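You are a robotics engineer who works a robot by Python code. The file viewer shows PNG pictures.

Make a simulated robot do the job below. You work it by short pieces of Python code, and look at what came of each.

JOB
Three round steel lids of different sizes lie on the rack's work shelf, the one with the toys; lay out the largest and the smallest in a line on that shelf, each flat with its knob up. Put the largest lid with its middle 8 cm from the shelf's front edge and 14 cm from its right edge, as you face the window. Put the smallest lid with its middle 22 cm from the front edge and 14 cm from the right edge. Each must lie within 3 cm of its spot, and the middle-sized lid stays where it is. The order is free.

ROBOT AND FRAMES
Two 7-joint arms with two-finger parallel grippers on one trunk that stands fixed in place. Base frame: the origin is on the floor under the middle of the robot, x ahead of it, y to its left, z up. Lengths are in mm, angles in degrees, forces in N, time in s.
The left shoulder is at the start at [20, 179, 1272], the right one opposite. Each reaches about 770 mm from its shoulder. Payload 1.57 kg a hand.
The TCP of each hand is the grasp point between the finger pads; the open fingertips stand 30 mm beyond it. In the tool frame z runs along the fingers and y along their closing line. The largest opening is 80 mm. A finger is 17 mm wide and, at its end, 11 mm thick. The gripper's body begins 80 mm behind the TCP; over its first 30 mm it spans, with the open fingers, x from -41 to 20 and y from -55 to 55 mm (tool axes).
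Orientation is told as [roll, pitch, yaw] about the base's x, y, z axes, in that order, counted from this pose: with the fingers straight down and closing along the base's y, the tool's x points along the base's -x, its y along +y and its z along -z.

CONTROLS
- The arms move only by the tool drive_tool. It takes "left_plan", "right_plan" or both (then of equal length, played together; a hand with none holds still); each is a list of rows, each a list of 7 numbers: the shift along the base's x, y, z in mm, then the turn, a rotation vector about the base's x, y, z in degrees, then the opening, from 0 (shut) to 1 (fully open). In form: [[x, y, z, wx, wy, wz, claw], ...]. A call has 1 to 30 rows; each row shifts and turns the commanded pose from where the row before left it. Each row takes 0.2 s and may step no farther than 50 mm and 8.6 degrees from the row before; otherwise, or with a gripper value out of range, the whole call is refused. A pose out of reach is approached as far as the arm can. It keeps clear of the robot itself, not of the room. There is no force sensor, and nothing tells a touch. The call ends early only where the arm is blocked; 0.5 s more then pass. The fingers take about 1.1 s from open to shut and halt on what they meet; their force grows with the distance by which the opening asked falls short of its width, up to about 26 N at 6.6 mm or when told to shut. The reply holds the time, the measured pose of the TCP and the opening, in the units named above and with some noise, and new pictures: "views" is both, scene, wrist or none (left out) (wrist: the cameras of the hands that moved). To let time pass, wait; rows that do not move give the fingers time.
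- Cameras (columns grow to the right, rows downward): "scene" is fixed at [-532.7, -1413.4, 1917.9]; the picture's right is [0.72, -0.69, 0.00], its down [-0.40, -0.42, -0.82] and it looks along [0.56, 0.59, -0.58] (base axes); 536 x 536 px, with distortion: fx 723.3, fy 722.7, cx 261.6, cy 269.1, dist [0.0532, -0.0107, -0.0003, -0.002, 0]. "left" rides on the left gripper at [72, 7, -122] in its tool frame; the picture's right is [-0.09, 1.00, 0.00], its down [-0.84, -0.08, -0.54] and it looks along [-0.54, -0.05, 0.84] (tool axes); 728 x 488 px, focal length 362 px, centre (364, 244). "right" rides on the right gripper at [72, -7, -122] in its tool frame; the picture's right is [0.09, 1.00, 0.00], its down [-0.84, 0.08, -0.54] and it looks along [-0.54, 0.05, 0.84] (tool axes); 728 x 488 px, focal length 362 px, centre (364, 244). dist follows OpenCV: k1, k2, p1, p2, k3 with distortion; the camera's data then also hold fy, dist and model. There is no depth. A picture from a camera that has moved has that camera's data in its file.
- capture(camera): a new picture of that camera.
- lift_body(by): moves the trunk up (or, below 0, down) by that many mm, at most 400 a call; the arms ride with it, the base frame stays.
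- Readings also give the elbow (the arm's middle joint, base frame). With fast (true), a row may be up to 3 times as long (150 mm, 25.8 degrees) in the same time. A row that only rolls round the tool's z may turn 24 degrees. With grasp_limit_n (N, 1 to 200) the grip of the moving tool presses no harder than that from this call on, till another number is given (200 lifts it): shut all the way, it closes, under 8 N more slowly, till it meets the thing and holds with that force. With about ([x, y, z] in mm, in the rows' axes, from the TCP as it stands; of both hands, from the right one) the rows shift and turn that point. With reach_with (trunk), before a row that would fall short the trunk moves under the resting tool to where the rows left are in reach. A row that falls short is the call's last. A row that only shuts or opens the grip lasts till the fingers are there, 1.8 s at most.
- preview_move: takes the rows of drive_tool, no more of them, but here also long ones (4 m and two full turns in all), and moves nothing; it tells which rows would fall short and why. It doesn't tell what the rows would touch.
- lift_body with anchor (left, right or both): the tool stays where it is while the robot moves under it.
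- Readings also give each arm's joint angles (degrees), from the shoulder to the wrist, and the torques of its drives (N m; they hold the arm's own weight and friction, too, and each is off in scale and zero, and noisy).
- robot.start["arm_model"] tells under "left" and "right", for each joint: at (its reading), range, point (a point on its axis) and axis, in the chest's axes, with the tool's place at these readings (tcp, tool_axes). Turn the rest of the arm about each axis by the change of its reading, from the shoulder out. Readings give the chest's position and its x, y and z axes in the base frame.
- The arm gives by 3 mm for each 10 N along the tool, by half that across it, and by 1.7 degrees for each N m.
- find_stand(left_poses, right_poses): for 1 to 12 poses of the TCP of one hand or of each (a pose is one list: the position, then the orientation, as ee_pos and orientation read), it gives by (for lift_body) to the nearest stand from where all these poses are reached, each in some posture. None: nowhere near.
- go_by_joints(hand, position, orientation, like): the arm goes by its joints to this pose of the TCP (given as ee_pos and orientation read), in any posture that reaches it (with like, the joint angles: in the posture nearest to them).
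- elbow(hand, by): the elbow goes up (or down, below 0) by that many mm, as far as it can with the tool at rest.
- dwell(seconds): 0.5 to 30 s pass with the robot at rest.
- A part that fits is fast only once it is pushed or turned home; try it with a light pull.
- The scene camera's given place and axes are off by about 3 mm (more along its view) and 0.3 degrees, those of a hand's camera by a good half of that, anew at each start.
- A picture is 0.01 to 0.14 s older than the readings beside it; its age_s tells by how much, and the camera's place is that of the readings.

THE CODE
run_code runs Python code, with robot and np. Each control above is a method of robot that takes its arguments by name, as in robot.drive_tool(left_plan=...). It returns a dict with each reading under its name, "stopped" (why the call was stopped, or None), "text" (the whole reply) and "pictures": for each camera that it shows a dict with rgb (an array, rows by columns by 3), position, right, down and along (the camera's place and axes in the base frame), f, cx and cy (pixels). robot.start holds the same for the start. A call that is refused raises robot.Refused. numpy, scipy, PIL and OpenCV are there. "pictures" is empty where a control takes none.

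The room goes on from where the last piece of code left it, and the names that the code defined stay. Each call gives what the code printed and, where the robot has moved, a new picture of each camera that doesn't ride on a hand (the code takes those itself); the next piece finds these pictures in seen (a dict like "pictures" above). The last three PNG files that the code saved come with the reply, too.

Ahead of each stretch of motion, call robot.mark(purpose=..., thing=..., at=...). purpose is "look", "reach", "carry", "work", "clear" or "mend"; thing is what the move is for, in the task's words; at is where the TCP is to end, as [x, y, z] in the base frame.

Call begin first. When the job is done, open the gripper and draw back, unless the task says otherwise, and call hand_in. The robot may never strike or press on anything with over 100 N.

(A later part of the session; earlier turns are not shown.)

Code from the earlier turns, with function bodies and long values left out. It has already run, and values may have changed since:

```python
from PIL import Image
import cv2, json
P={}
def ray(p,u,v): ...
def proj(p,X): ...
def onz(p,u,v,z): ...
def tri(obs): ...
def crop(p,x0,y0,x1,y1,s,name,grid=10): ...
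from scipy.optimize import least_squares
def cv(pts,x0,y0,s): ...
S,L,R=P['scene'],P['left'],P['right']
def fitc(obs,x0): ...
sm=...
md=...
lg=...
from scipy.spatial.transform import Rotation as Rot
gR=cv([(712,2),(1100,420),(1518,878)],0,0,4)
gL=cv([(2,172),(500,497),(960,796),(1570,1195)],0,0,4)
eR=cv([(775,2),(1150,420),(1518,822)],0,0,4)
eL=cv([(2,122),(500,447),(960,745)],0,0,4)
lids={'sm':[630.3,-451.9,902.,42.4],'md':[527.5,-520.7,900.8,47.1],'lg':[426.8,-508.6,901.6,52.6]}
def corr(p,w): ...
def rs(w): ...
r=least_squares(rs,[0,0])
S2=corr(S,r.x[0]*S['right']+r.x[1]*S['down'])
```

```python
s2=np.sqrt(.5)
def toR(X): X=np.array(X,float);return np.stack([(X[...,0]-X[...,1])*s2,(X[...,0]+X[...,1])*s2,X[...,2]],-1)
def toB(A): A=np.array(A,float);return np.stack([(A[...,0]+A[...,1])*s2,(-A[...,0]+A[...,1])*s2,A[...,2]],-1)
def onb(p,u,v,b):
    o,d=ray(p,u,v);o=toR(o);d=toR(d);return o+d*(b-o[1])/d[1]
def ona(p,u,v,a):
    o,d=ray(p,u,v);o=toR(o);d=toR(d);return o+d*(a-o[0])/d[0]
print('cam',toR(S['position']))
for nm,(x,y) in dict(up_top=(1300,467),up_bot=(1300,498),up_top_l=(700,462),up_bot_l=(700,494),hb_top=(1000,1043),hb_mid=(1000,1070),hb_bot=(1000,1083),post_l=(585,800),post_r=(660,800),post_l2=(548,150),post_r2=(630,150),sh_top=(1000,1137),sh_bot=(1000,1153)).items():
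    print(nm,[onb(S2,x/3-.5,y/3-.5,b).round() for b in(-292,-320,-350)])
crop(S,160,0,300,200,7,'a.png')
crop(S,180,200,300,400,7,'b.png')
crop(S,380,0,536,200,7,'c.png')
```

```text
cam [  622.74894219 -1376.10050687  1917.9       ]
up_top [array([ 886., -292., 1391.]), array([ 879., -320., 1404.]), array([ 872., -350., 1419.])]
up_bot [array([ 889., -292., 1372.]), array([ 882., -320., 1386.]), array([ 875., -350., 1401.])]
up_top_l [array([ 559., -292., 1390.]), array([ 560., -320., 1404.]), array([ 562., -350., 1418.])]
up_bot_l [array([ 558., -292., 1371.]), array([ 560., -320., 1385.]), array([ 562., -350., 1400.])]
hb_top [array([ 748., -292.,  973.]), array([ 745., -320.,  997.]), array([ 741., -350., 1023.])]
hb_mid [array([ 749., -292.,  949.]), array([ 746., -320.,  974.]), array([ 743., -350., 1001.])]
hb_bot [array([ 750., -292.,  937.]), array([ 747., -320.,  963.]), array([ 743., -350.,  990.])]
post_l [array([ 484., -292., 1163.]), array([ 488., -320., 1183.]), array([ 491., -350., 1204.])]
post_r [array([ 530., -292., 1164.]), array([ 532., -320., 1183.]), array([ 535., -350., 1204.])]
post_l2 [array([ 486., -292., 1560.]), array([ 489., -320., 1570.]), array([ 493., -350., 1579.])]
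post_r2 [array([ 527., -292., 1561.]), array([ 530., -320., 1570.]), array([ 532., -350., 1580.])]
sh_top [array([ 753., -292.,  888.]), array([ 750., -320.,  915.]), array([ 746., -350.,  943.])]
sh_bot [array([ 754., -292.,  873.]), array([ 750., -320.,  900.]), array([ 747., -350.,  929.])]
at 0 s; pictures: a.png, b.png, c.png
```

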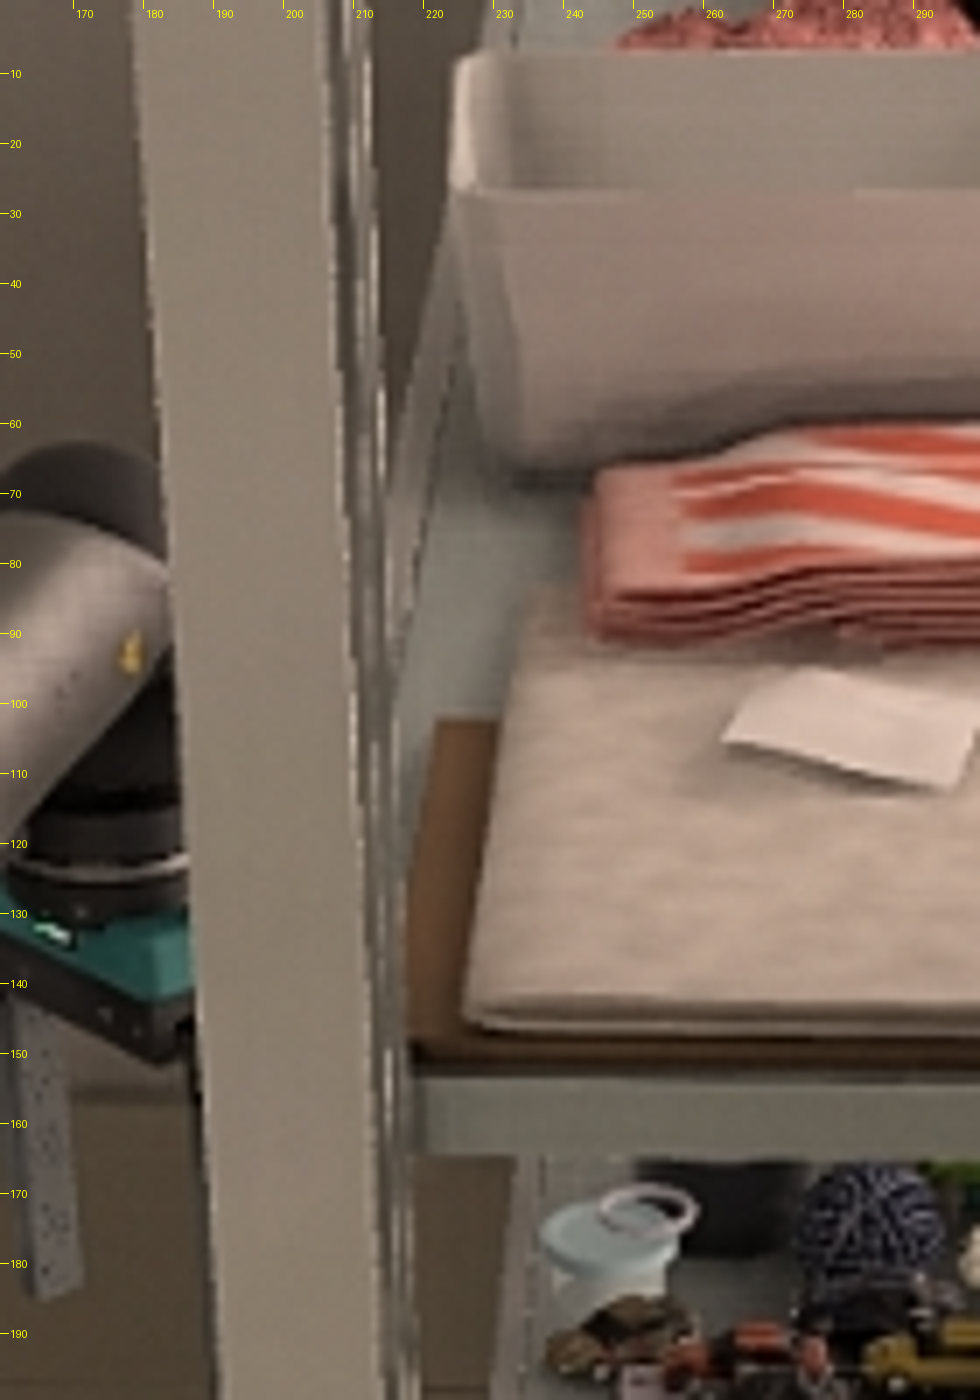

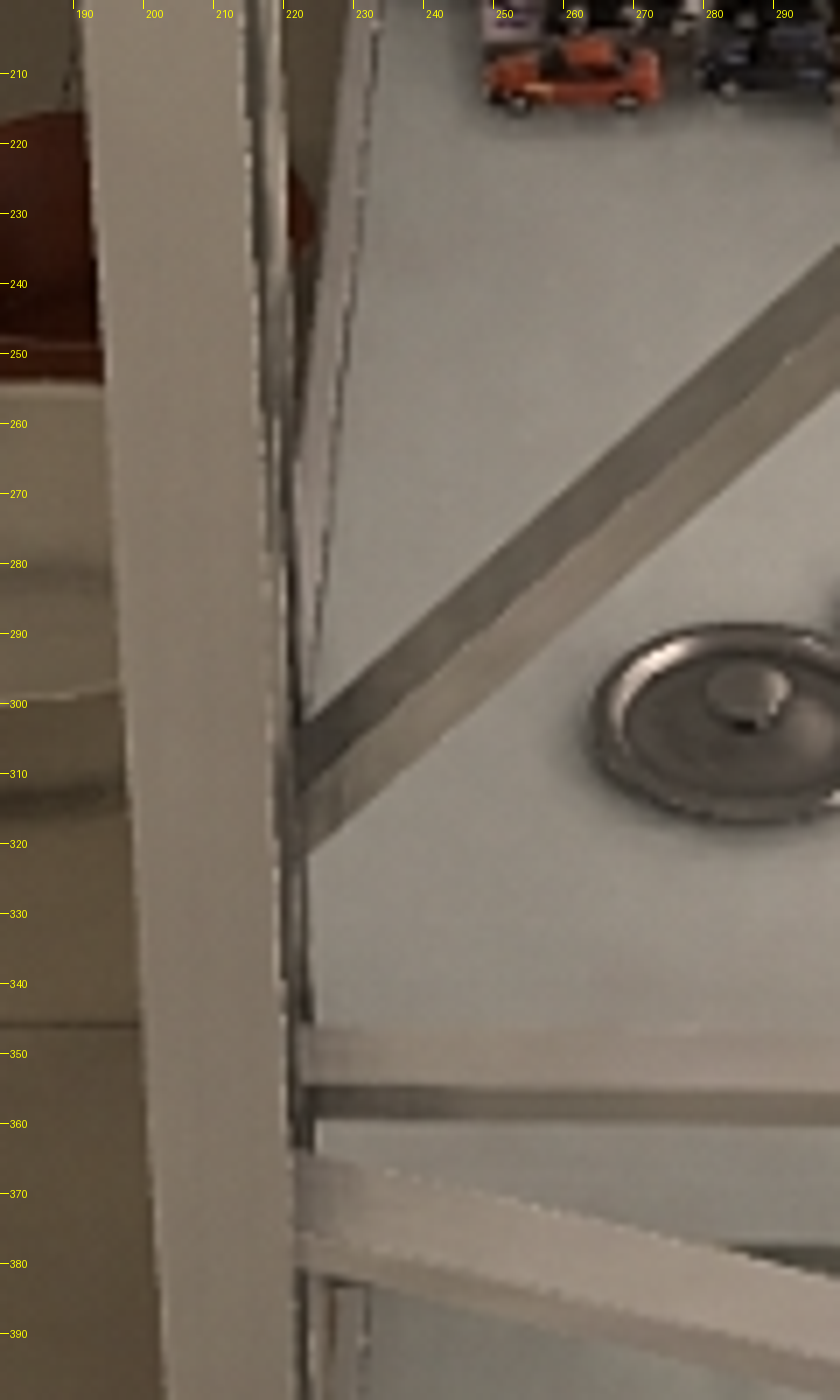

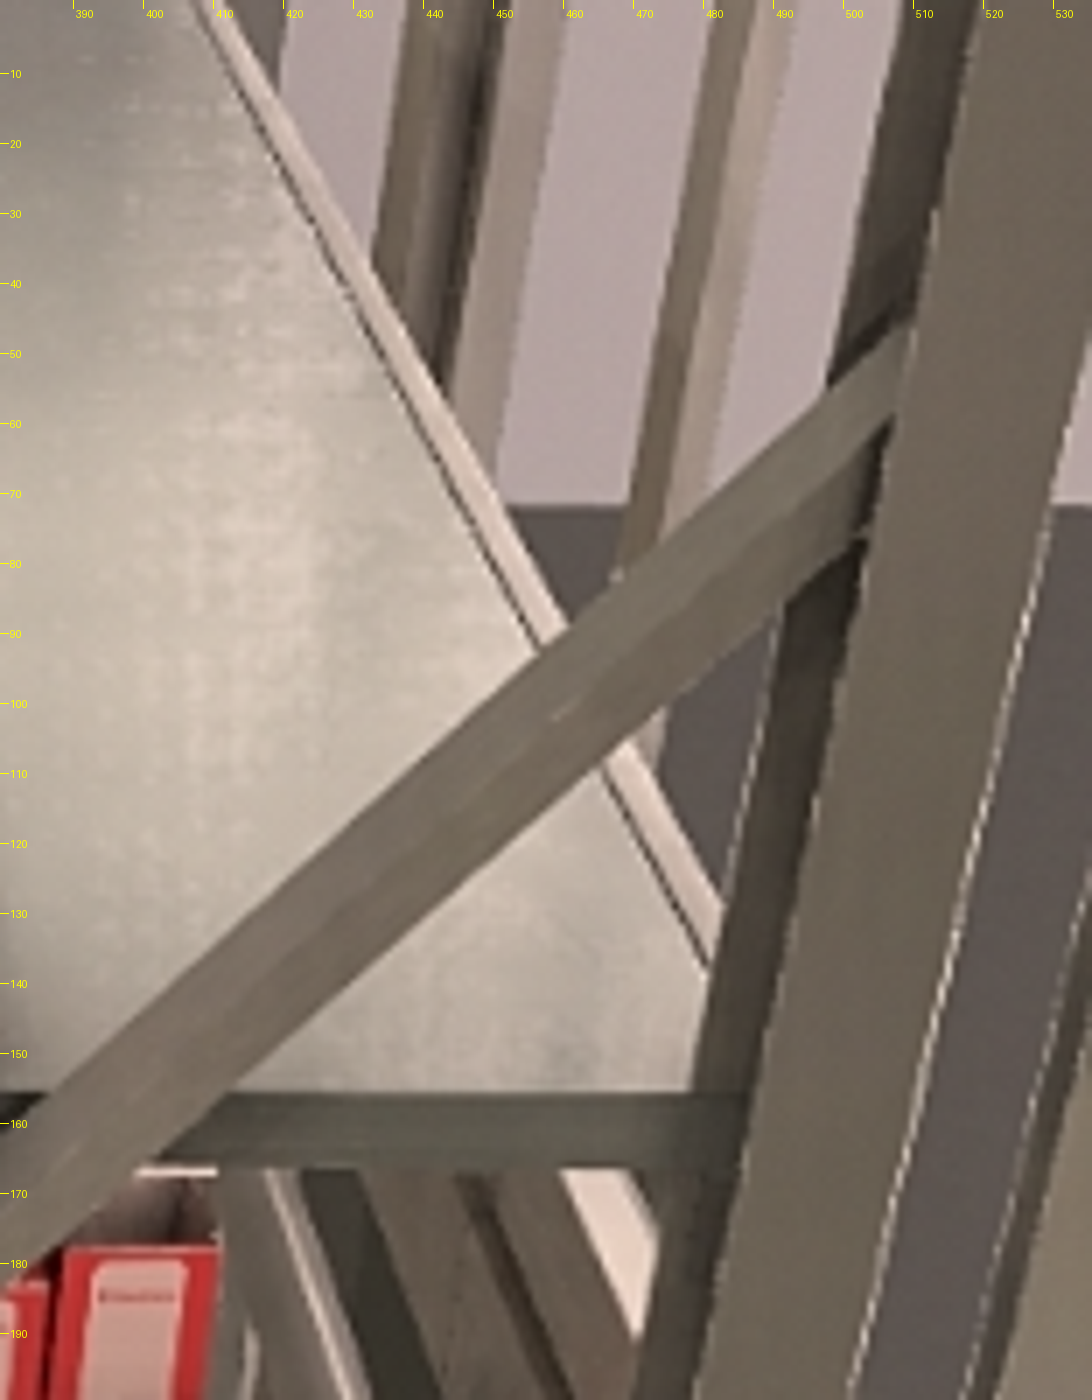

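```python
R0=np.diag([-1.,1,-1])
def RM(o): return Rot.from_euler('xyz',o,degrees=True).as_matrix()@R0
def tcp_for(pt,o,d=23): return np.array(pt,float)-RM(o)[:,2]*d
poses=[]
for A,o in [((765,126,912),(0,-35,-24)),((725,-152,912),(0,-35,-55)),((661,-58,912),(0,-15,-45)),((585,-152,912),(0,-15,-55))]:
    t=tcp_for(toB(A),o);poses.append([*map(float,t.round(1)),*o]);print(poses[-1])
print(robot.find_stand(right_poses=poses))
am=robot.start['arm_model']['right']
def fk(q,chest):
    Rm=np.eye(3);t=np.zeros(3);pts=[]
    for i in range(7):
        p=np.array(am['point'][i]);ax=np.array(am['axis'][i]);ax=ax/np.linalg.norm(ax)
        pts.append(Rm@p+t+chest)
        Ri=Rot.from_rotvec(ax*np.radians(q[i]-am['at'][i])).as_matrix()
        t=Rm@(p-Ri@p)+t;Rm=Rm@Ri
    return Rm@np.array(am['tcp'])+t+chest,Rm@np.array(am['tool_axes']).T,np.array(pts)
def ik(pos,o,q0,chest,w=0.02):
    lo,hi=np.array(am['range']).T
    def f(q):
        p,Rm,_=fk(q,chest)
        return np.r_[p-pos,np.degrees(Rot.from_matrix(Rm@RM(o).T).as_rotvec())*5,w*(q-q0)]
    r=least_squares(f,np.clip(q0,lo+1,hi-1),bounds=(lo,hi));return r.x,np.linalg.norm(r.fun[:6])
for dz in(-130,-170,-210):
    ch=np.array([-.9,.3,1271+dz]);q=np.array(am['at'])
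    for ps in poses:
        q,e=ik(np.array(ps[:3]),ps[3:],q,ch);pts=fk(q,ch)[2]
        print(dz,q.round(),round(e,1),'elb',toR(pts[3]).round(),'wr',toR(pts[5]).round())
```

```text
[618.0, -446.5, 930.8, 0, -35, -24]
[397.6, -609.3, 930.8, 0, -35, -55]
[422.2, -504.2, 934.2, 0, -15, -45]
[302.8, -516.3, 934.2, 0, -15, -55]
{'stopped': None, 'text': 'by: None', 'by': None, 'pictures': {}}
-130 [-66. 147.  12.  55. 136. -26.  25.] 12.3 elb [ 417.  -54. 1216.] wr [ 629.   71. 1106.]
-130 [-44. 143. -32.  84. 146.  -8.  41.] 0.0 elb [ 394. -122. 1286.] wr [ 593. -129. 1103.]
-130 [-41. 142. -16.  81. 150. -36.  27.] 0.0 elb [ 390. -126. 1292.] wr [ 601.  -58. 1137.]
-130 [-24. 145. -38. 105. 151. -22.  30.] 0.0 elb [ 349. -161. 1340.] wr [ 526. -142. 1137.]
-170 [-66. 146.  18.  48. 135. -35.  21.] 0.1 elb [ 416.  -54. 1177.] wr [ 640.   78. 1103.]
-170 [-37. 144. -32.  84. 143. -14.  40.] 0.0 elb [ 379. -135. 1268.] wr [ 593. -129. 1103.]
-170 [-35. 143. -16.  80. 149. -41.  27.] 0.0 elb [ 378. -134. 1270.] wr [ 601.  -58. 1137.]
-170 [-17. 147. -39. 104. 150. -29.  31.] 0.0 elb [ 327. -172. 1318.] wr [ 526. -142. 1137.]
-210 [-64. 143.  30.  46. 122. -44.  24.] 0.0 elb [ 417.  -69. 1144.] wr [ 640.   78. 1103.]
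-210 [-26. 139. -27.  84. 123. -26.  51.] 0.0 elb [ 364. -175. 1238.] wr [ 593. -129. 1103.]
-210 [-29. 137.  -9.  78. 136. -52.  34.] 0.0 elb [ 372. -166. 1232.] wr [ 601.  -58. 1137.]
-210 [ -6. 143. -35. 103. 136. -41.  40.] 0.0 elb [ 307. -212. 1280.] wr [ 526. -142. 1137.]
at 0 s; pictures: scene
```

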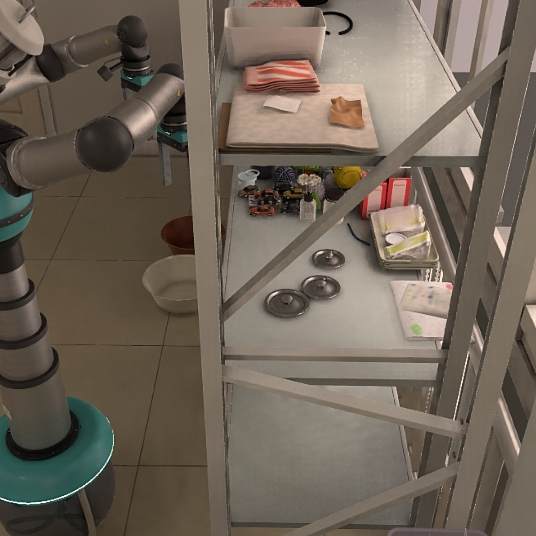

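```python
for ps in poses: print(ps,robot.find_stand(right_poses=[ps])['text'])
for pit in(-35,-40,-45,-50,-55):
    o=(0,pit,-24);t=tcp_for(toB((765,126,912)),o)
    print(pit,robot.find_stand(right_poses=[[*map(float,t),*o]])['text'])
```

```text
[618.0, -446.5, 930.8, 0, -35, -24] by: None
[397.6, -609.3, 930.8, 0, -35, -55] by: -100.0
[422.2, -504.2, 934.2, 0, -15, -45] by: -100.0
[302.8, -516.3, 934.2, 0, -15, -55] by: 0.0
-35 by: None
-40 by: -200.0
-45 by: -200.0
-50 by: -200.0
-55 by: -200.0
at 0 s; pictures: scene
```

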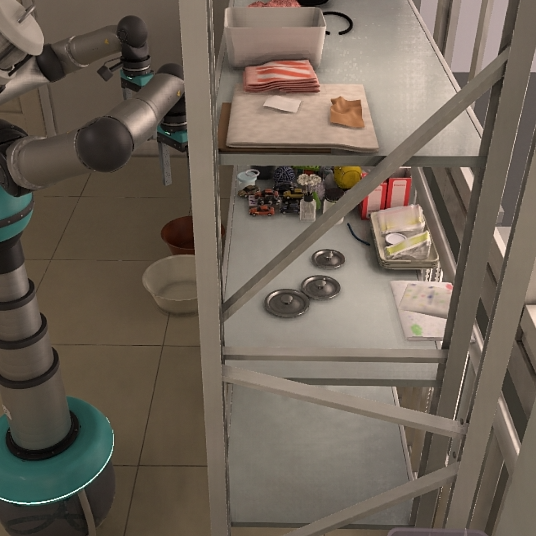

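```python
def seg(p0,o0,p1,o1,g0,g1,n):
    p0=np.array(p0,float);p1=np.array(p1,float)
    w=np.degrees(Rot.from_matrix(RM(o1)@RM(o0).T).as_rotvec())
    return [[*map(float,(p1-p0)/n),*map(float,w/n),float(g0+(g1-g0)*(i+1)/n)] for i in range(n)]
up=np.array([0,0,200.])
wp=[(np.array([285.6,-318,1202.1]),(0,0,0))]
for A,o in [((765,126,950),(0,-40,-24)),((765,126,912),(0,-40,-24)),((765,126,960),(0,-40,-24)),((725,-152,960),(0,-40,-55)),((725,-152,912),(0,-40,-55)),((661,-58,960),(0,-15,-45)),((661,-58,912),(0,-15,-45)),((585,-152,912),(0,-15,-55))]:
    wp.append((tcp_for(toB(A),o)+up,o))
rows=[]
for (p0,o0),(p1,o1) in zip(wp,wp[1:]):
    rows+=seg(p0,o0,p1,o1,1,1,1)
    r=robot.preview_move(right_plan=rows);print({k:v for k,v in r.items() if k not in('pictures',)})
```

```text
{'stopped': None, 'text': 'every row is in reach', 'every row is in reach': ''}
{'stopped': None, 'text': 'every row is in reach', 'every row is in reach': ''}
{'stopped': None, 'text': 'every row is in reach', 'every row is in reach': ''}
{'stopped': None, 'text': 'every row is in reach', 'every row is in reach': ''}
{'stopped': None, 'text': 'every row is in reach', 'every row is in reach': ''}
{'stopped': None, 'text': 'every row is in reach', 'every row is in reach': ''}
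{'stopped': None, 'text': 'every row is in reach', 'every row is in reach': ''}
{'stopped': None, 'text': 'every row is in reach', 'every row is in reach': ''}
at 0 s; pictures: scene
```

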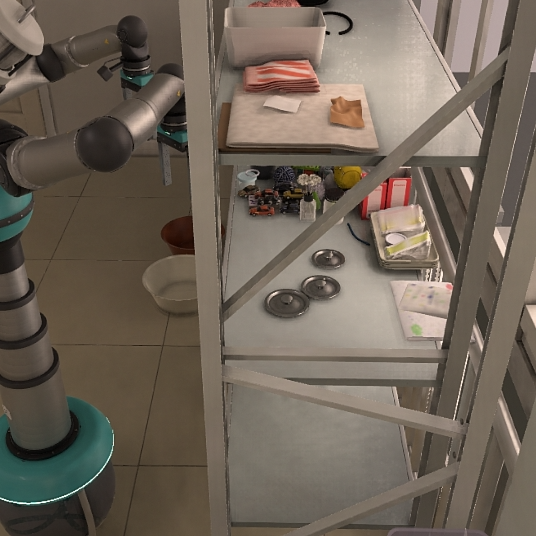

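```python
o_s=(0,-40,-24)
robot.mark(purpose='reach',thing='the smallest lid',at=[float(x) for x in tcp_for([630,-452,912],o_s).round()])
r=robot.lift_body(by=-200);print(r['text']);last=r
R1=robot.capture(camera='right')['pictures']['right'];L1=robot.capture(camera='left')['pictures']['left']
Image.fromarray(R1['rgb']).resize((1456,976),Image.BICUBIC).save('r.png');Image.fromarray(L1['rgb']).save('l.png')
```

```text
time: 2.8
left_ee_pos: [399.3, -28.9, 1009.0]
left_orientation: [0.0, 0.0, 0.0]
left_grip_width: 80.0
left_joint angles: [95.6, 9.3, -67.8, 82.7, -87.1, 113.5, -104.9]
left_joint torques: [9.32, -1.49, 4.95, -2.04, 0.04, 0.07, -0.2]
left_elbow: [307.0, 202.4, 1110.5]
right_ee_pos: [285.4, -317.5, 1003.0]
right_orientation: [-0.1, 0.0, 0.0]
right_grip_width: 80.0
right_joint angles: [0.7, 114.4, 14.2, 119.6, 118.4, -90.1, 32.6]
right_joint torques: [6.06, 8.95, 4.93, -1.86, -0.05, -0.12, 0.0]
right_elbow: [46.0, -442.3, 1198.7]
trunk travel left (down, up): [-125.0, 445.0]
chest position: [-1.2, 0.3, 1070.9]
chest axes: [[1.0, 0.0, 0.0], [0.0, 1.0, 0.0], [0.0, 0.0, 1.0]]
at 3 s; pictures: scene, r.png, l.png
```

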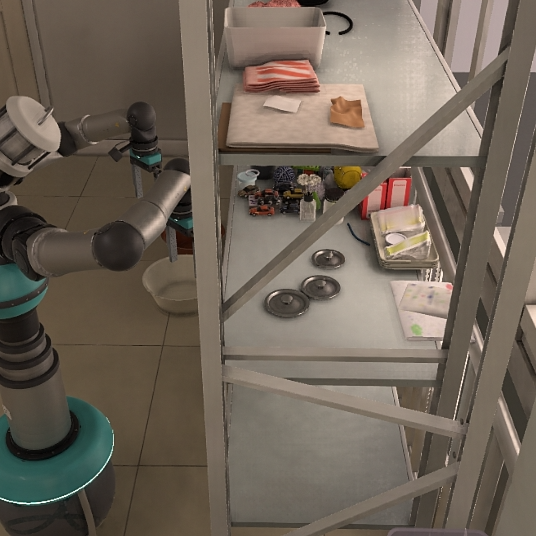

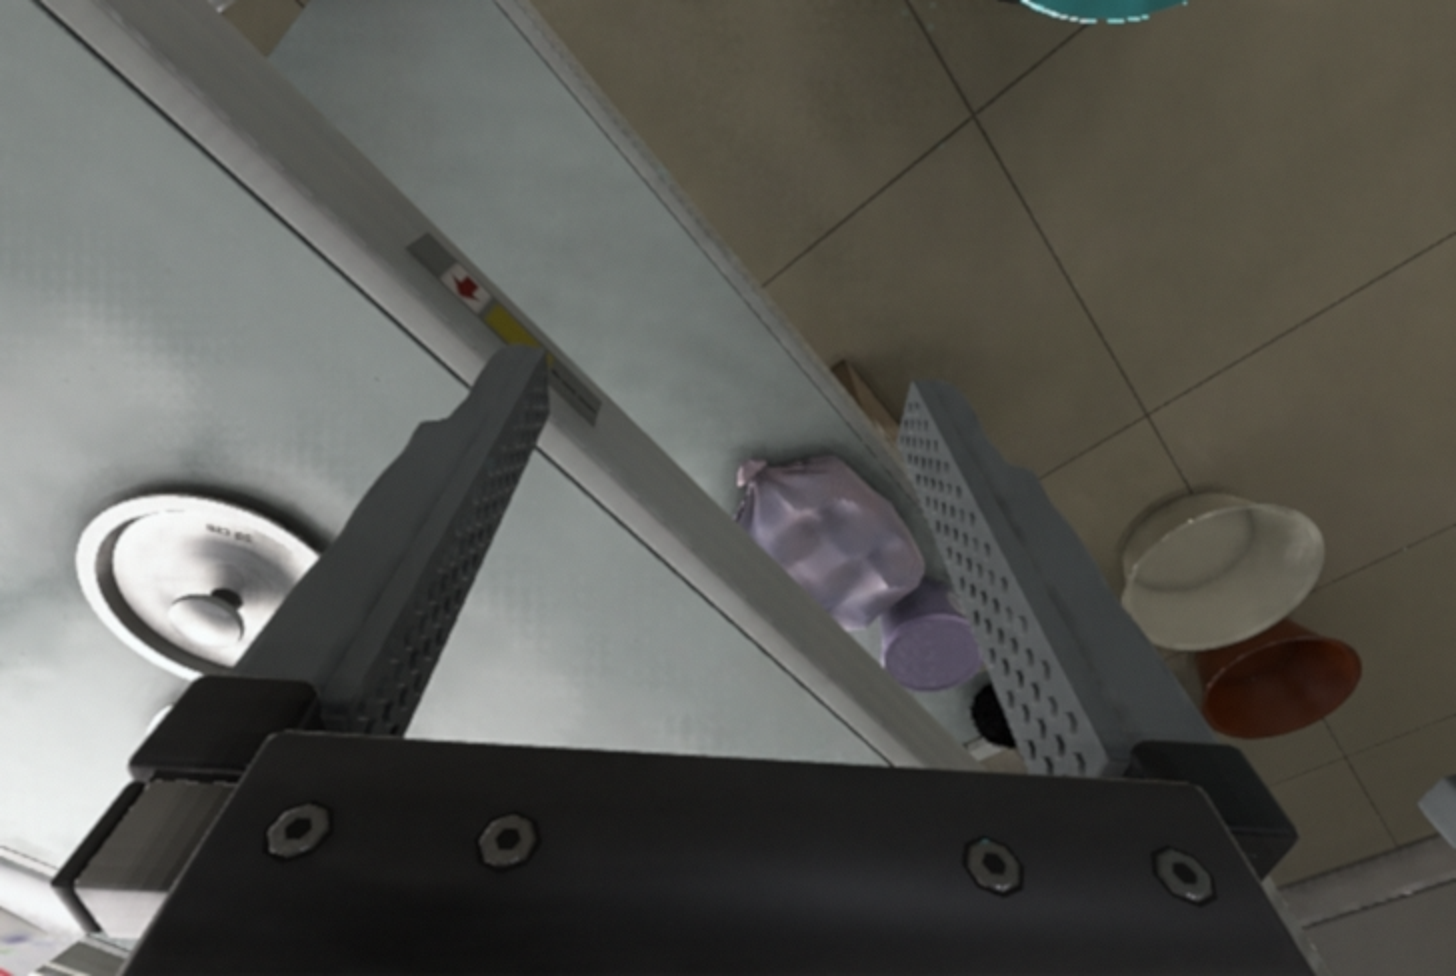

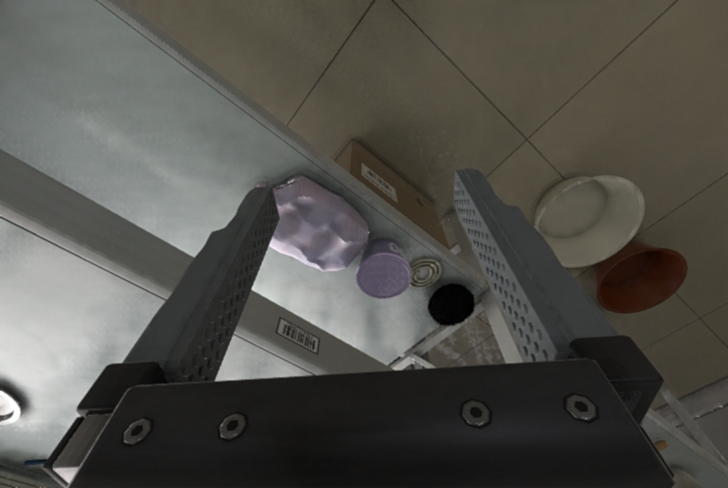

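```python
def path(wps,g,step=35,ang=6,st=None):
    # wps: list of (pos,orient); smooth-ish piecewise rows from the measured pose
    st=st or last
    p0=np.array(st['right_ee_pos']);o0=st['right_orientation'];g0=st['right_grip_width']/80
    rows=[]
    for (p1,o1),g1 in zip(wps,g):
        a=np.degrees(Rot.from_matrix(RM(o1)@RM(o0).T).magnitude())
        n=int(max(1,np.ceil(np.linalg.norm(np.array(p1)-p0)/step),np.ceil(a/ang)))
        rows+=seg(p0,o0,p1,o1,g0 if g1>0 else 0,g1,n);p0=np.array(p1,float);o0=o1;g0=g1
    return rows
def show(r):
    print({k:r[k] for k in r if k.startswith('right') or k in('stopped','time','chest position')})
    print('elbow rack',toR(r['right_elbow']).round())
pre=tcp_for([630,-452,912],o_s,73)
rows=path([(pre,o_s)],[.6])
print(len(rows),robot.preview_move(right_plan=rows)['text'])
last=robot.drive_tool(right_plan=rows,views='wrist');show(last)
R2=robot.capture(camera='right')['pictures']['right']
Image.fromarray(R2['rgb']).resize((1456,976),Image.BICUBIC).save('r.png')
print(proj(R2,[[630,-452,914],[630,-452,901]]))
```

```text
10 every row is in reach
{'stopped': None, 'time': 5.3, 'right_ee_pos': [588.8, -432.5, 967.4], 'right_orientation': [0.0, -39.9, -23.9], 'right_grip_width': 48.0, 'right_joint angles': [-50.3, 135.2, 27.6, 70.2, 99.8, -40.1, 44.5], 'right_joint torques': [12.99, 4.78, 3.72, -2.42, -0.47, 0.46, 0.07], 'right_elbow': [201.4, -376.4, 1190.8], "right joints allow a turn about the tool's z of": [130.0, -210.0], 'chest position': [0.4, 0.4, 1071.3]}
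elbow rack [ 409. -124. 1191.]
[[362.77710564 166.10704091]
 [364.19627722 145.69618374]]
at 5 s; pictures: scene, r.png
```

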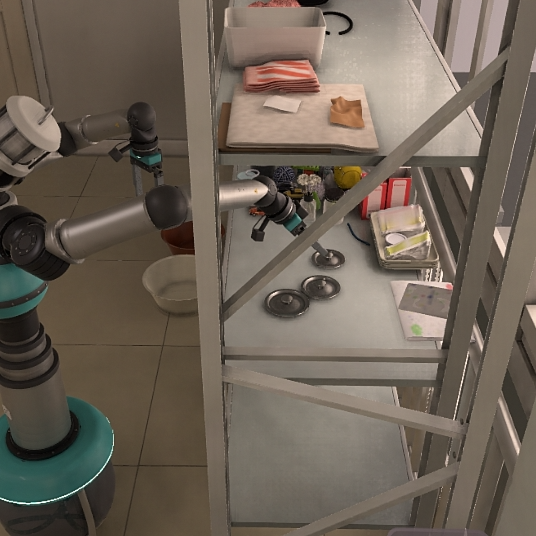

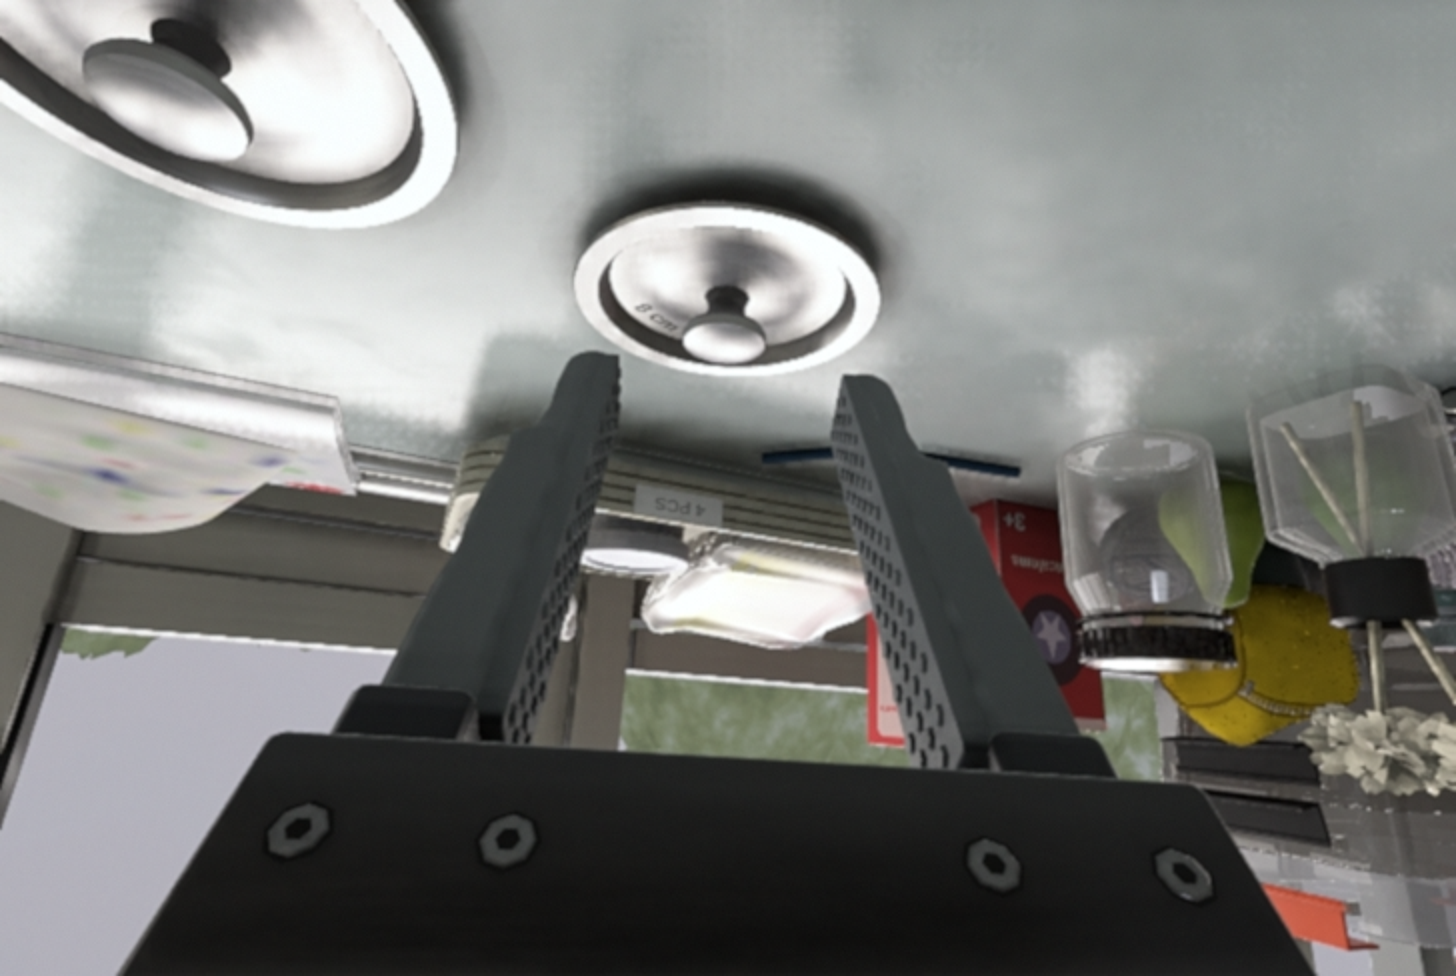

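```python
crop(R2,280,90,450,200,9,'a.png')
crop(R2,0,0,240,120,6,'b.png')
crop(R1,30,235,170,350,9,'c.png')
```

```text
at 5 s; pictures: a.png, b.png, c.png
```

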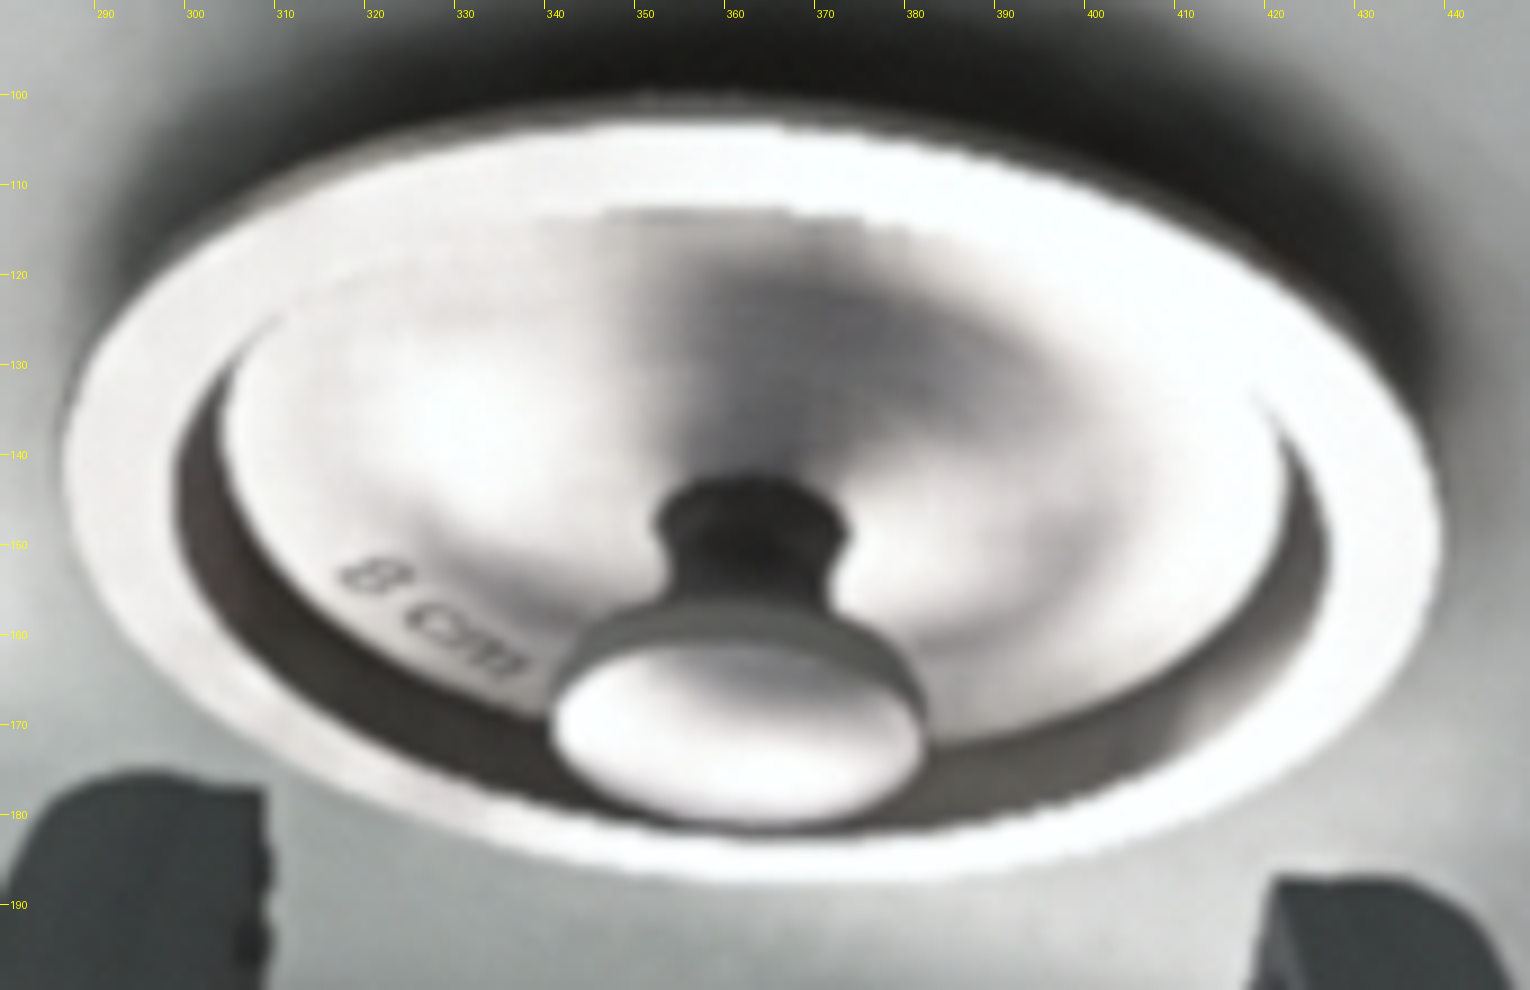

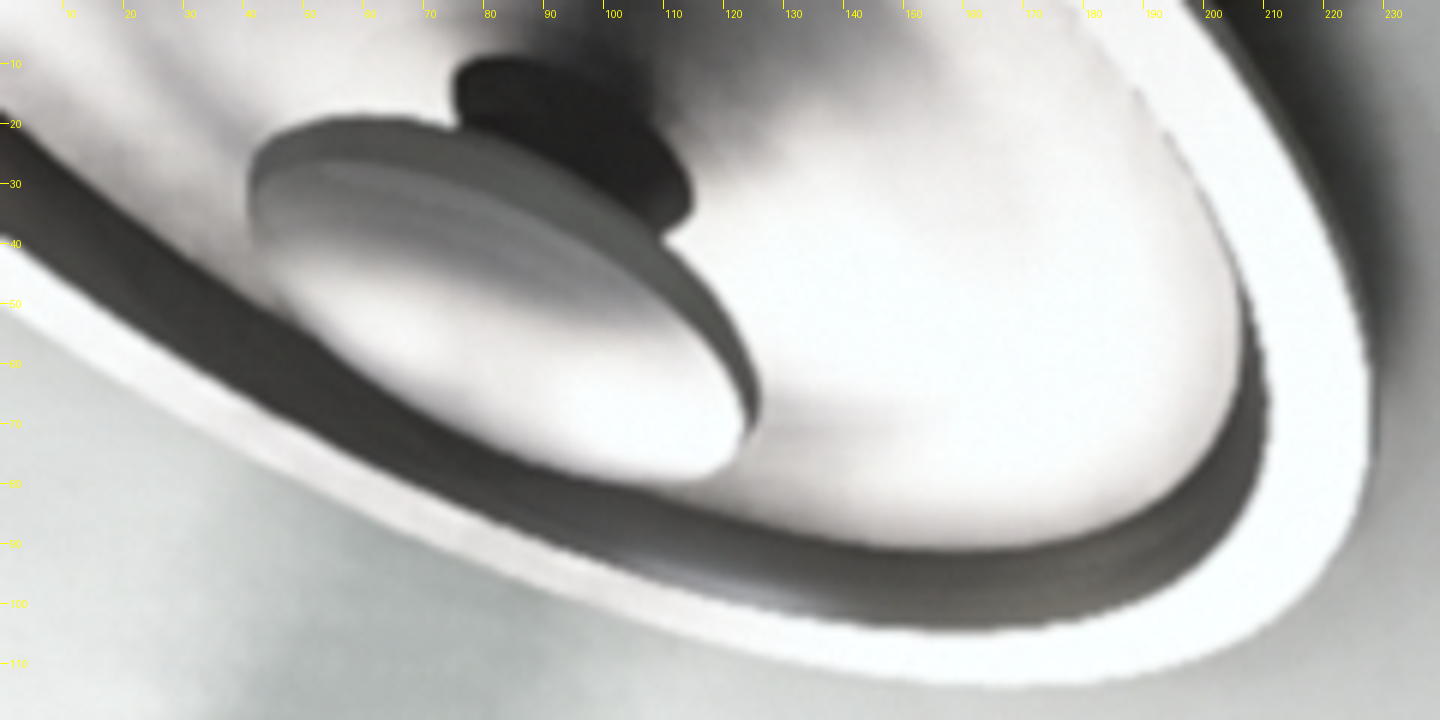

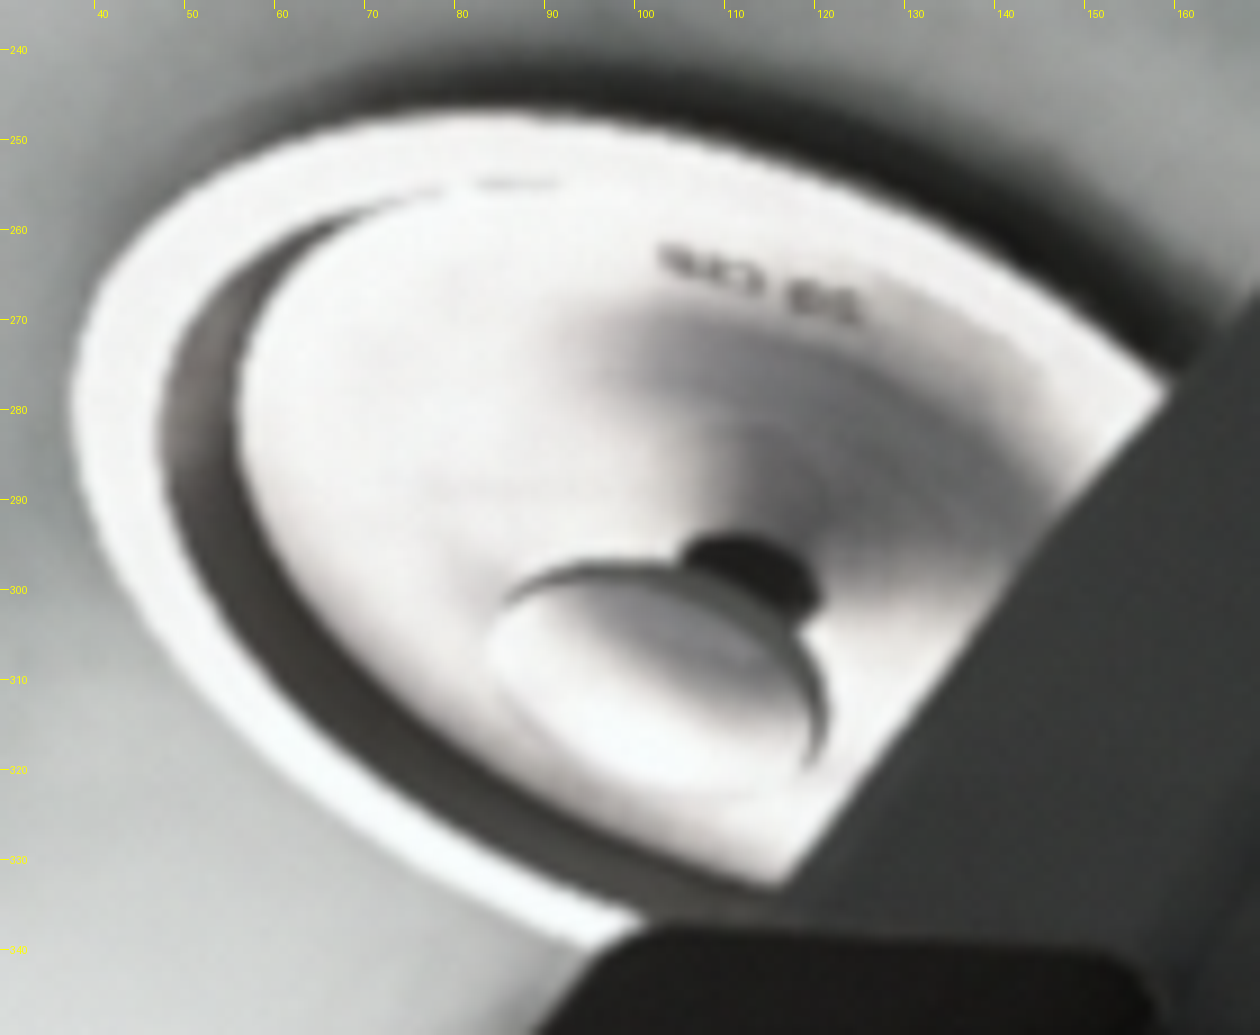

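```python
c2=lambda pts:cv(pts,280,90,9)
rim2=c2([(63,460),(110,330),(250,215),(450,148),(700,121),(950,148),(1200,245),(1380,385),(1440,540),(1380,695),(1200,810),(1000,867),(780,884),(550,858),(330,780),(130,635)])
print('sm',fitc([(R2,rim2),sm[1],sm[2]],[630,-452,901,42]),fitc([(R2,rim2),sm[2]],[630,-452,901,42]),fitc([(R2,rim2),(S2,sm[0][1])],[630,-452,901,42]))
rimL=cv([(72,400),(120,255),(280,150),(490,116),(750,155),(980,255),(1160,390),(130,600),(300,795),(580,945)],30,235,9)
print('lg',fitc([(R1,rimL),lg[1],lg[2]],[426,-508,901,52]),fitc([(R1,rimL),(S2,lg[0][1]),lg[1],lg[2]],[426,-508,901,52]))
def fitz(p,pts,xy,z0,r0):
    def f(q): return [np.linalg.norm(onz(p,*u,q[0])[:2]-xy)-q[1] for u in pts]
    r=least_squares(f,[z0,r0]);return r.x.round(1),np.std(r.fun).round(2)
cs=fitc([(R2,rim2),sm[1],sm[2]],[630,-452,901,42])[0]
print('knob top edge',fitz(R2,c2([(551,720),(600,665),(720,642),(850,668),(924,735),(590,778),(880,792)]),cs[:2],914,10))
print('knob low edge',fitz(R2,c2([(560,680),(620,622),(730,596),(850,620),(915,685)]),cs[:2],912,10))
print('stem base',fitz(R2,c2([(654,525),(680,490),(750,473),(820,490),(851,535)]),cs[:2],902,5))
print('dome foot',fitz(R2,c2([(221,420),(300,590),(530,715),(950,742),(1200,640),(1286,480)]),cs[:2],896,33))
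cl=fitc([(R1,rimL),lg[1],lg[2]],[426,-508,901,52])[0]
c3=lambda pts:cv(pts,30,235,9)
print('L knob top',fitz(R1,c3([(487,650),(520,600),(610,580),(720,605),(812,700),(800,770),(720,797),(560,745)]),cl[:2],916,12))
print('L knob low',fitz(R1,c3([(520,588),(620,558),(720,580),(805,650),(828,720)]),cl[:2],914,12))
print('L stem',fitz(R1,c3([(680,552),(730,532),(795,555),(823,600)]),cl[:2],904,5))
# fingertip corners in the tool frame
Rm=RM(last['right_orientation']);T=np.array(last['right_ee_pos'])
for y in(-24,24):
    for x in(-8.5,8.5): print(x,y,proj(R2,T+Rm@[x,y,30]).round(1))
crop(R2,260,160,470,260,7,'a.png')
```

```text
sm (array([ 629.1, -451.9,  906.3,   42. ]), np.float64(1.25)) (array([ 624.6, -450.4,  909.6,   41. ]), np.float64(0.4)) (array([ 632.6, -453.7,  904.3,   43. ]), np.float64(0.78))
lg (array([ 425.8, -505.2,  908. ,   52.9]), np.float64(1.2)) (array([ 427.1, -507.6,  905.4,   52.8]), np.float64(1.28))
knob top edge (array([917.8,  11.2]), np.float64(0.34))
knob low edge (array([914.8,  11. ]), np.float64(0.33))
stem base (array([903.3,   6.2]), np.float64(0.17))
dome foot (array([901.1,  33. ]), np.float64(0.45))
L knob top (array([918.4,  12.9]), np.float64(1.14))
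L knob low (array([917.2,  13.7]), np.float64(1.2))
L stem (array([906.2,   7.2]), np.float64(0.82))
-8.5 -24 [[312.5 208.5]]
8.5 -24 [[313.1 174.5]]
-8.5 24 [[413.3 216.9]]
8.5 24 [[419.6 183.9]]
at 5 s; pictures: a.png
```

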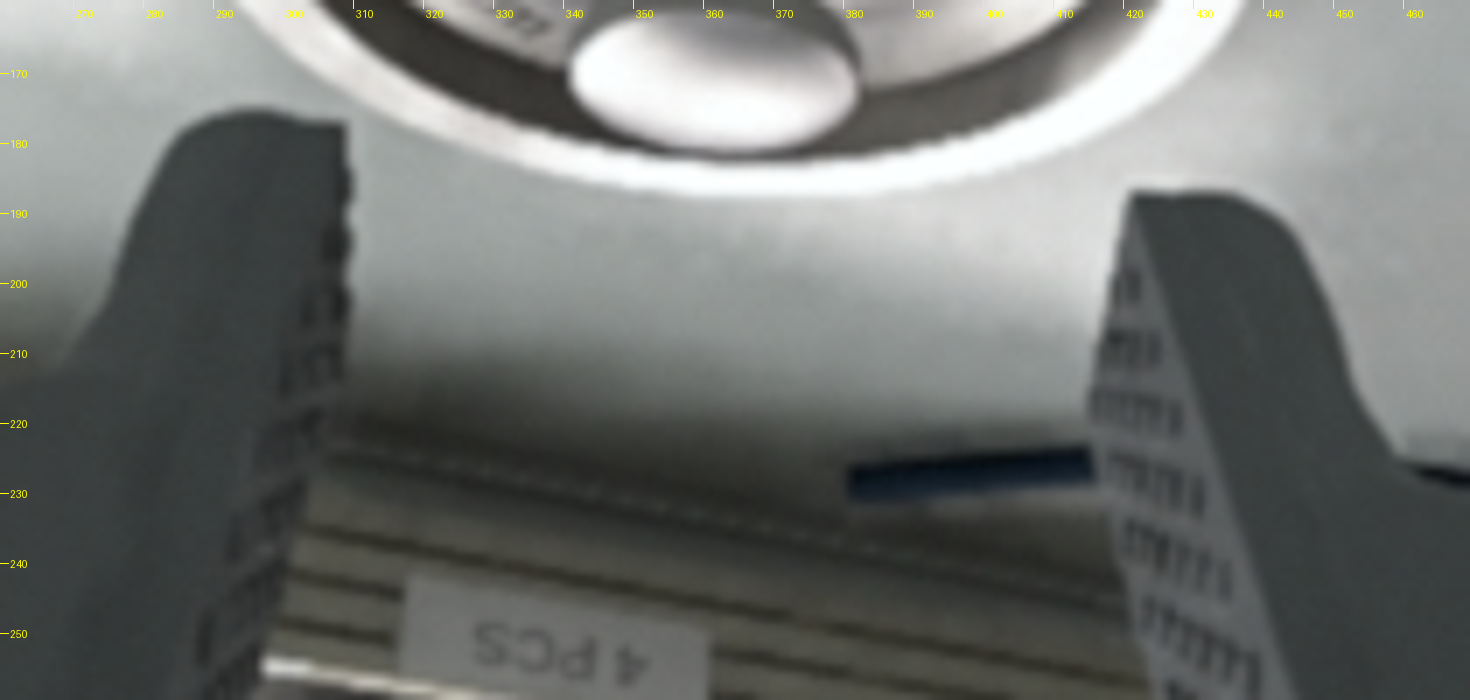

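```python
def adj(p,e):
    q=dict(p);B=np.stack([p['right'],p['down'],p['along']],1)
    M=B@Rot.from_rotvec(np.radians(e[:3])).as_matrix()
    q['right'],q['down'],q['along']=M.T;q['position']=np.array(p['position'])+B@e[3:6];return q
def circ_res(p,pts,c):
    t=np.linspace(0,2*np.pi,721)[:-1]
    uv=proj(p,np.stack([c[0]+c[3]*np.cos(t),c[1]+c[3]*np.sin(t),c[2]+0*t],1));o=[]
    for pt in pts:
        pt=np.array(pt);i=np.linalg.norm(uv-pt,axis=1).argmin()
        tg=uv[(i+1)%720]-uv[i-1];n=np.array([tg[1],-tg[0]]);n/=np.linalg.norm(n);o.append(n@(pt-uv[i]))
    return o
rimM2=cv([(1185,3),(1290,150),(1360,330),(1368,450),(1320,575),(1200,655),(1000,686),(750,655),(480,570),(200,435),(3,315)],0,0,6)
OBS=[('S',S,'sm',sm[0][1]),('L',L,'sm',sm[1][1]),('R',R,'sm',sm[2][1]),('R',R2,'sm',rim2),
     ('S',S,'md',md[0][1]),('L',L,'md',md[1][1]),('R',R,'md',md[2][1]),('R',R2,'md',rimM2),
     ('S',S,'lg',lg[0][1]),('L',L,'lg',lg[1][1]),('R',R,'lg',lg[2][1]),('R',R1,'lg',rimL)]
gR1=cv([(35,5),(250,190),(465,385),(545,455),(885,762)],0,0,2)
LINES=[('R',R,gR),('L',L,gL),('R',R1,gR1)]
T2,Rm2=T.copy(),Rm.copy()
def unpack(x):
    E={'S':x[0:6],'L':x[6:12],'R':x[12:18]}
    C={k:np.array([x[19+3*i],x[20+3*i],x[18],x[21+3*i]]) for i,k in enumerate(('sm','md','lg'))}
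    return E,C
def bres(x):
    E,C=unpack(x);o=[]
    for c,p,k,pts in OBS:o+=[v/(0.6 if c!='S' else .5) for v in circ_res(adj(p,E[c]),pts,C[k])]
    for c,p,pts in LINES:
        for u in pts:
            A=toR(onz(adj(p,E[c]),*u,x[28]));o.append((A[0]-x[29]-x[30]*A[1]/1000)/0.8)
    q=adj(R2,E['R']);uv=proj(q,[T2+Rm2@[8.5,-25.5,30],T2+Rm2@[8.5,25.5,30]]).mean(0)
    o+=list((uv-[364,182])/1.5)
    for c,sa,st in(('S',.3,3),('L',.2,1.8),('R',.2,1.8)):o+=list(E[c][:3]/sa)+list(E[c][3:]/st)
    return np.array(o)
x0=np.r_[np.zeros(18),903,629,-452,42,527,-520,47,426,-507,52,893,516,0]
bs=least_squares(bres,x0,x_scale=1.0,method='trf',jac='3-point',diff_step=None);E,C=unpack(bs.x)
print({k:v.round(2) for k,v in E.items()},{k:v.round(1) for k,v in C.items()},bs.x[28:].round(1),np.sqrt(np.mean(bs.fun**2)))
print('sd',np.sqrt(np.diag(np.linalg.inv(bs.jac.T@bs.jac)))[18:].round(1))
q=adj(R2,E['R']);cs=C['sm']
print('knob top edge',fitz(q,c2([(551,720),(600,665),(720,642),(850,668),(924,735),(590,778),(880,792)]),cs[:2],914,10))
print('knob low edge',fitz(q,c2([(560,680),(620,622),(730,596),(850,620),(915,685)]),cs[:2],912,10))
print('stem base',fitz(q,c2([(654,525),(680,490),(750,473),(820,490),(851,535)]),cs[:2],902,5))
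print('dome foot',fitz(q,c2([(221,420),(300,590),(530,715),(950,742),(1200,640),(1286,480)]),cs[:2],896,33))
q=adj(R1,E['R']);cl=C['lg']
print('L knob top',fitz(q,c3([(487,650),(520,600),(610,580),(720,605),(812,700),(800,770),(720,797),(560,745)]),cl[:2],916,12))
print('L stem',fitz(q,c3([(680,552),(730,532),(795,555),(823,600)]),cl[:2],904,5))
print([toR(onz(adj(S,E['S']),*u,bs.x[28])).round() for u in cv([(430,289),(800,294),(1175,299)],200,320,5)])
```

```text
{'S': array([ 0.33,  0.21, -0.06,  1.02, -3.26,  2.53]), 'L': array([-0.09, -0.11,  0.05, -1.58,  0.78, -0.06]), 'R': array([-0.22, -0.09,  0.03,  1.16, -1.77,  1.03])} {'sm': array([ 627.2, -450.6,  907.2,   41.6]), 'md': array([ 524.5, -517.6,  907.2,   47.2]), 'lg': array([ 424.9, -505.4,  907.2,   52.2])} [901.1 512.7   2.3] 0.7026734830674534
sd [0.8 1.  0.8 0.2 0.7 0.8 0.2 0.6 0.8 0.2 2.5 1.5 2.1]
knob top edge (array([918.,  11.]), np.float64(0.17))
knob low edge (array([915. ,  10.7]), np.float64(0.31))
stem base (array([903.8,   6. ]), np.float64(0.14))
dome foot (array([901.8,  32.5]), np.float64(0.2))
L knob top (array([917.4,  12.8]), np.float64(0.48))
L stem (array([904.1,   6.3]), np.float64(0.27))
[array([ 654., -297.,  901.]), array([ 803., -296.,  901.]), array([ 954., -295.,  901.])]
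at 5 s; pictures: none, as the robot has not moved
```

```python
def grip_tcp(k,o,d,e): M=RM(o);return np.array(k,float)-M[:,2]*(30-d)-M[:,0]*e
ks=np.array([627.2,-450.6,916.5])
gs=grip_tcp(ks,o_s,8,1);print(gs)
robot.mark(purpose='reach',thing='the smallest lid',at=[float(x) for x in gs.round()])
mid=gs-RM(o_s)[:,2]*15
rows=path([(mid,o_s),(gs,o_s)],[.45,.45],step=16)
last=robot.drive_tool(right_plan=rows);show(last)
R3=robot.capture(camera='right')['pictures']['right']
crop(R3,230,90,500,290,5,'a.png')
M=RM(last['right_orientation']);print('knob in tool',M.T@(ks-np.array(last['right_ee_pos'])),proj(adj(R3,E['R']),[ks+[0,0,1.5]]))
```

```text
[ 614.981071   -445.1597823   933.99576536]
{'stopped': None, 'time': 6.3, 'right_ee_pos': [614.0, -447.6, 935.2], 'right_orientation': [0.1, -39.9, -23.9], 'right_grip_width': 35.8, 'right_joint angles': [-61.7, 137.6, 32.6, 57.8, 105.2, -37.5, 36.9], 'right_joint torques': [14.22, 3.91, 3.26, -2.38, -0.43, 0.53, 0.08], 'right_elbow': [230.3, -364.5, 1158.1], "right joints allow a turn about the tool's z of": [140.0, -210.0], 'chest position': [0.5, 0.4, 1071.3]}
elbow rack [ 421.  -95. 1158.]
knob in tool [ 1.80441077  2.56519315 22.87124583] [[368.33250323 207.15783745]]
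at 6 s; pictures: scene, a.png
```

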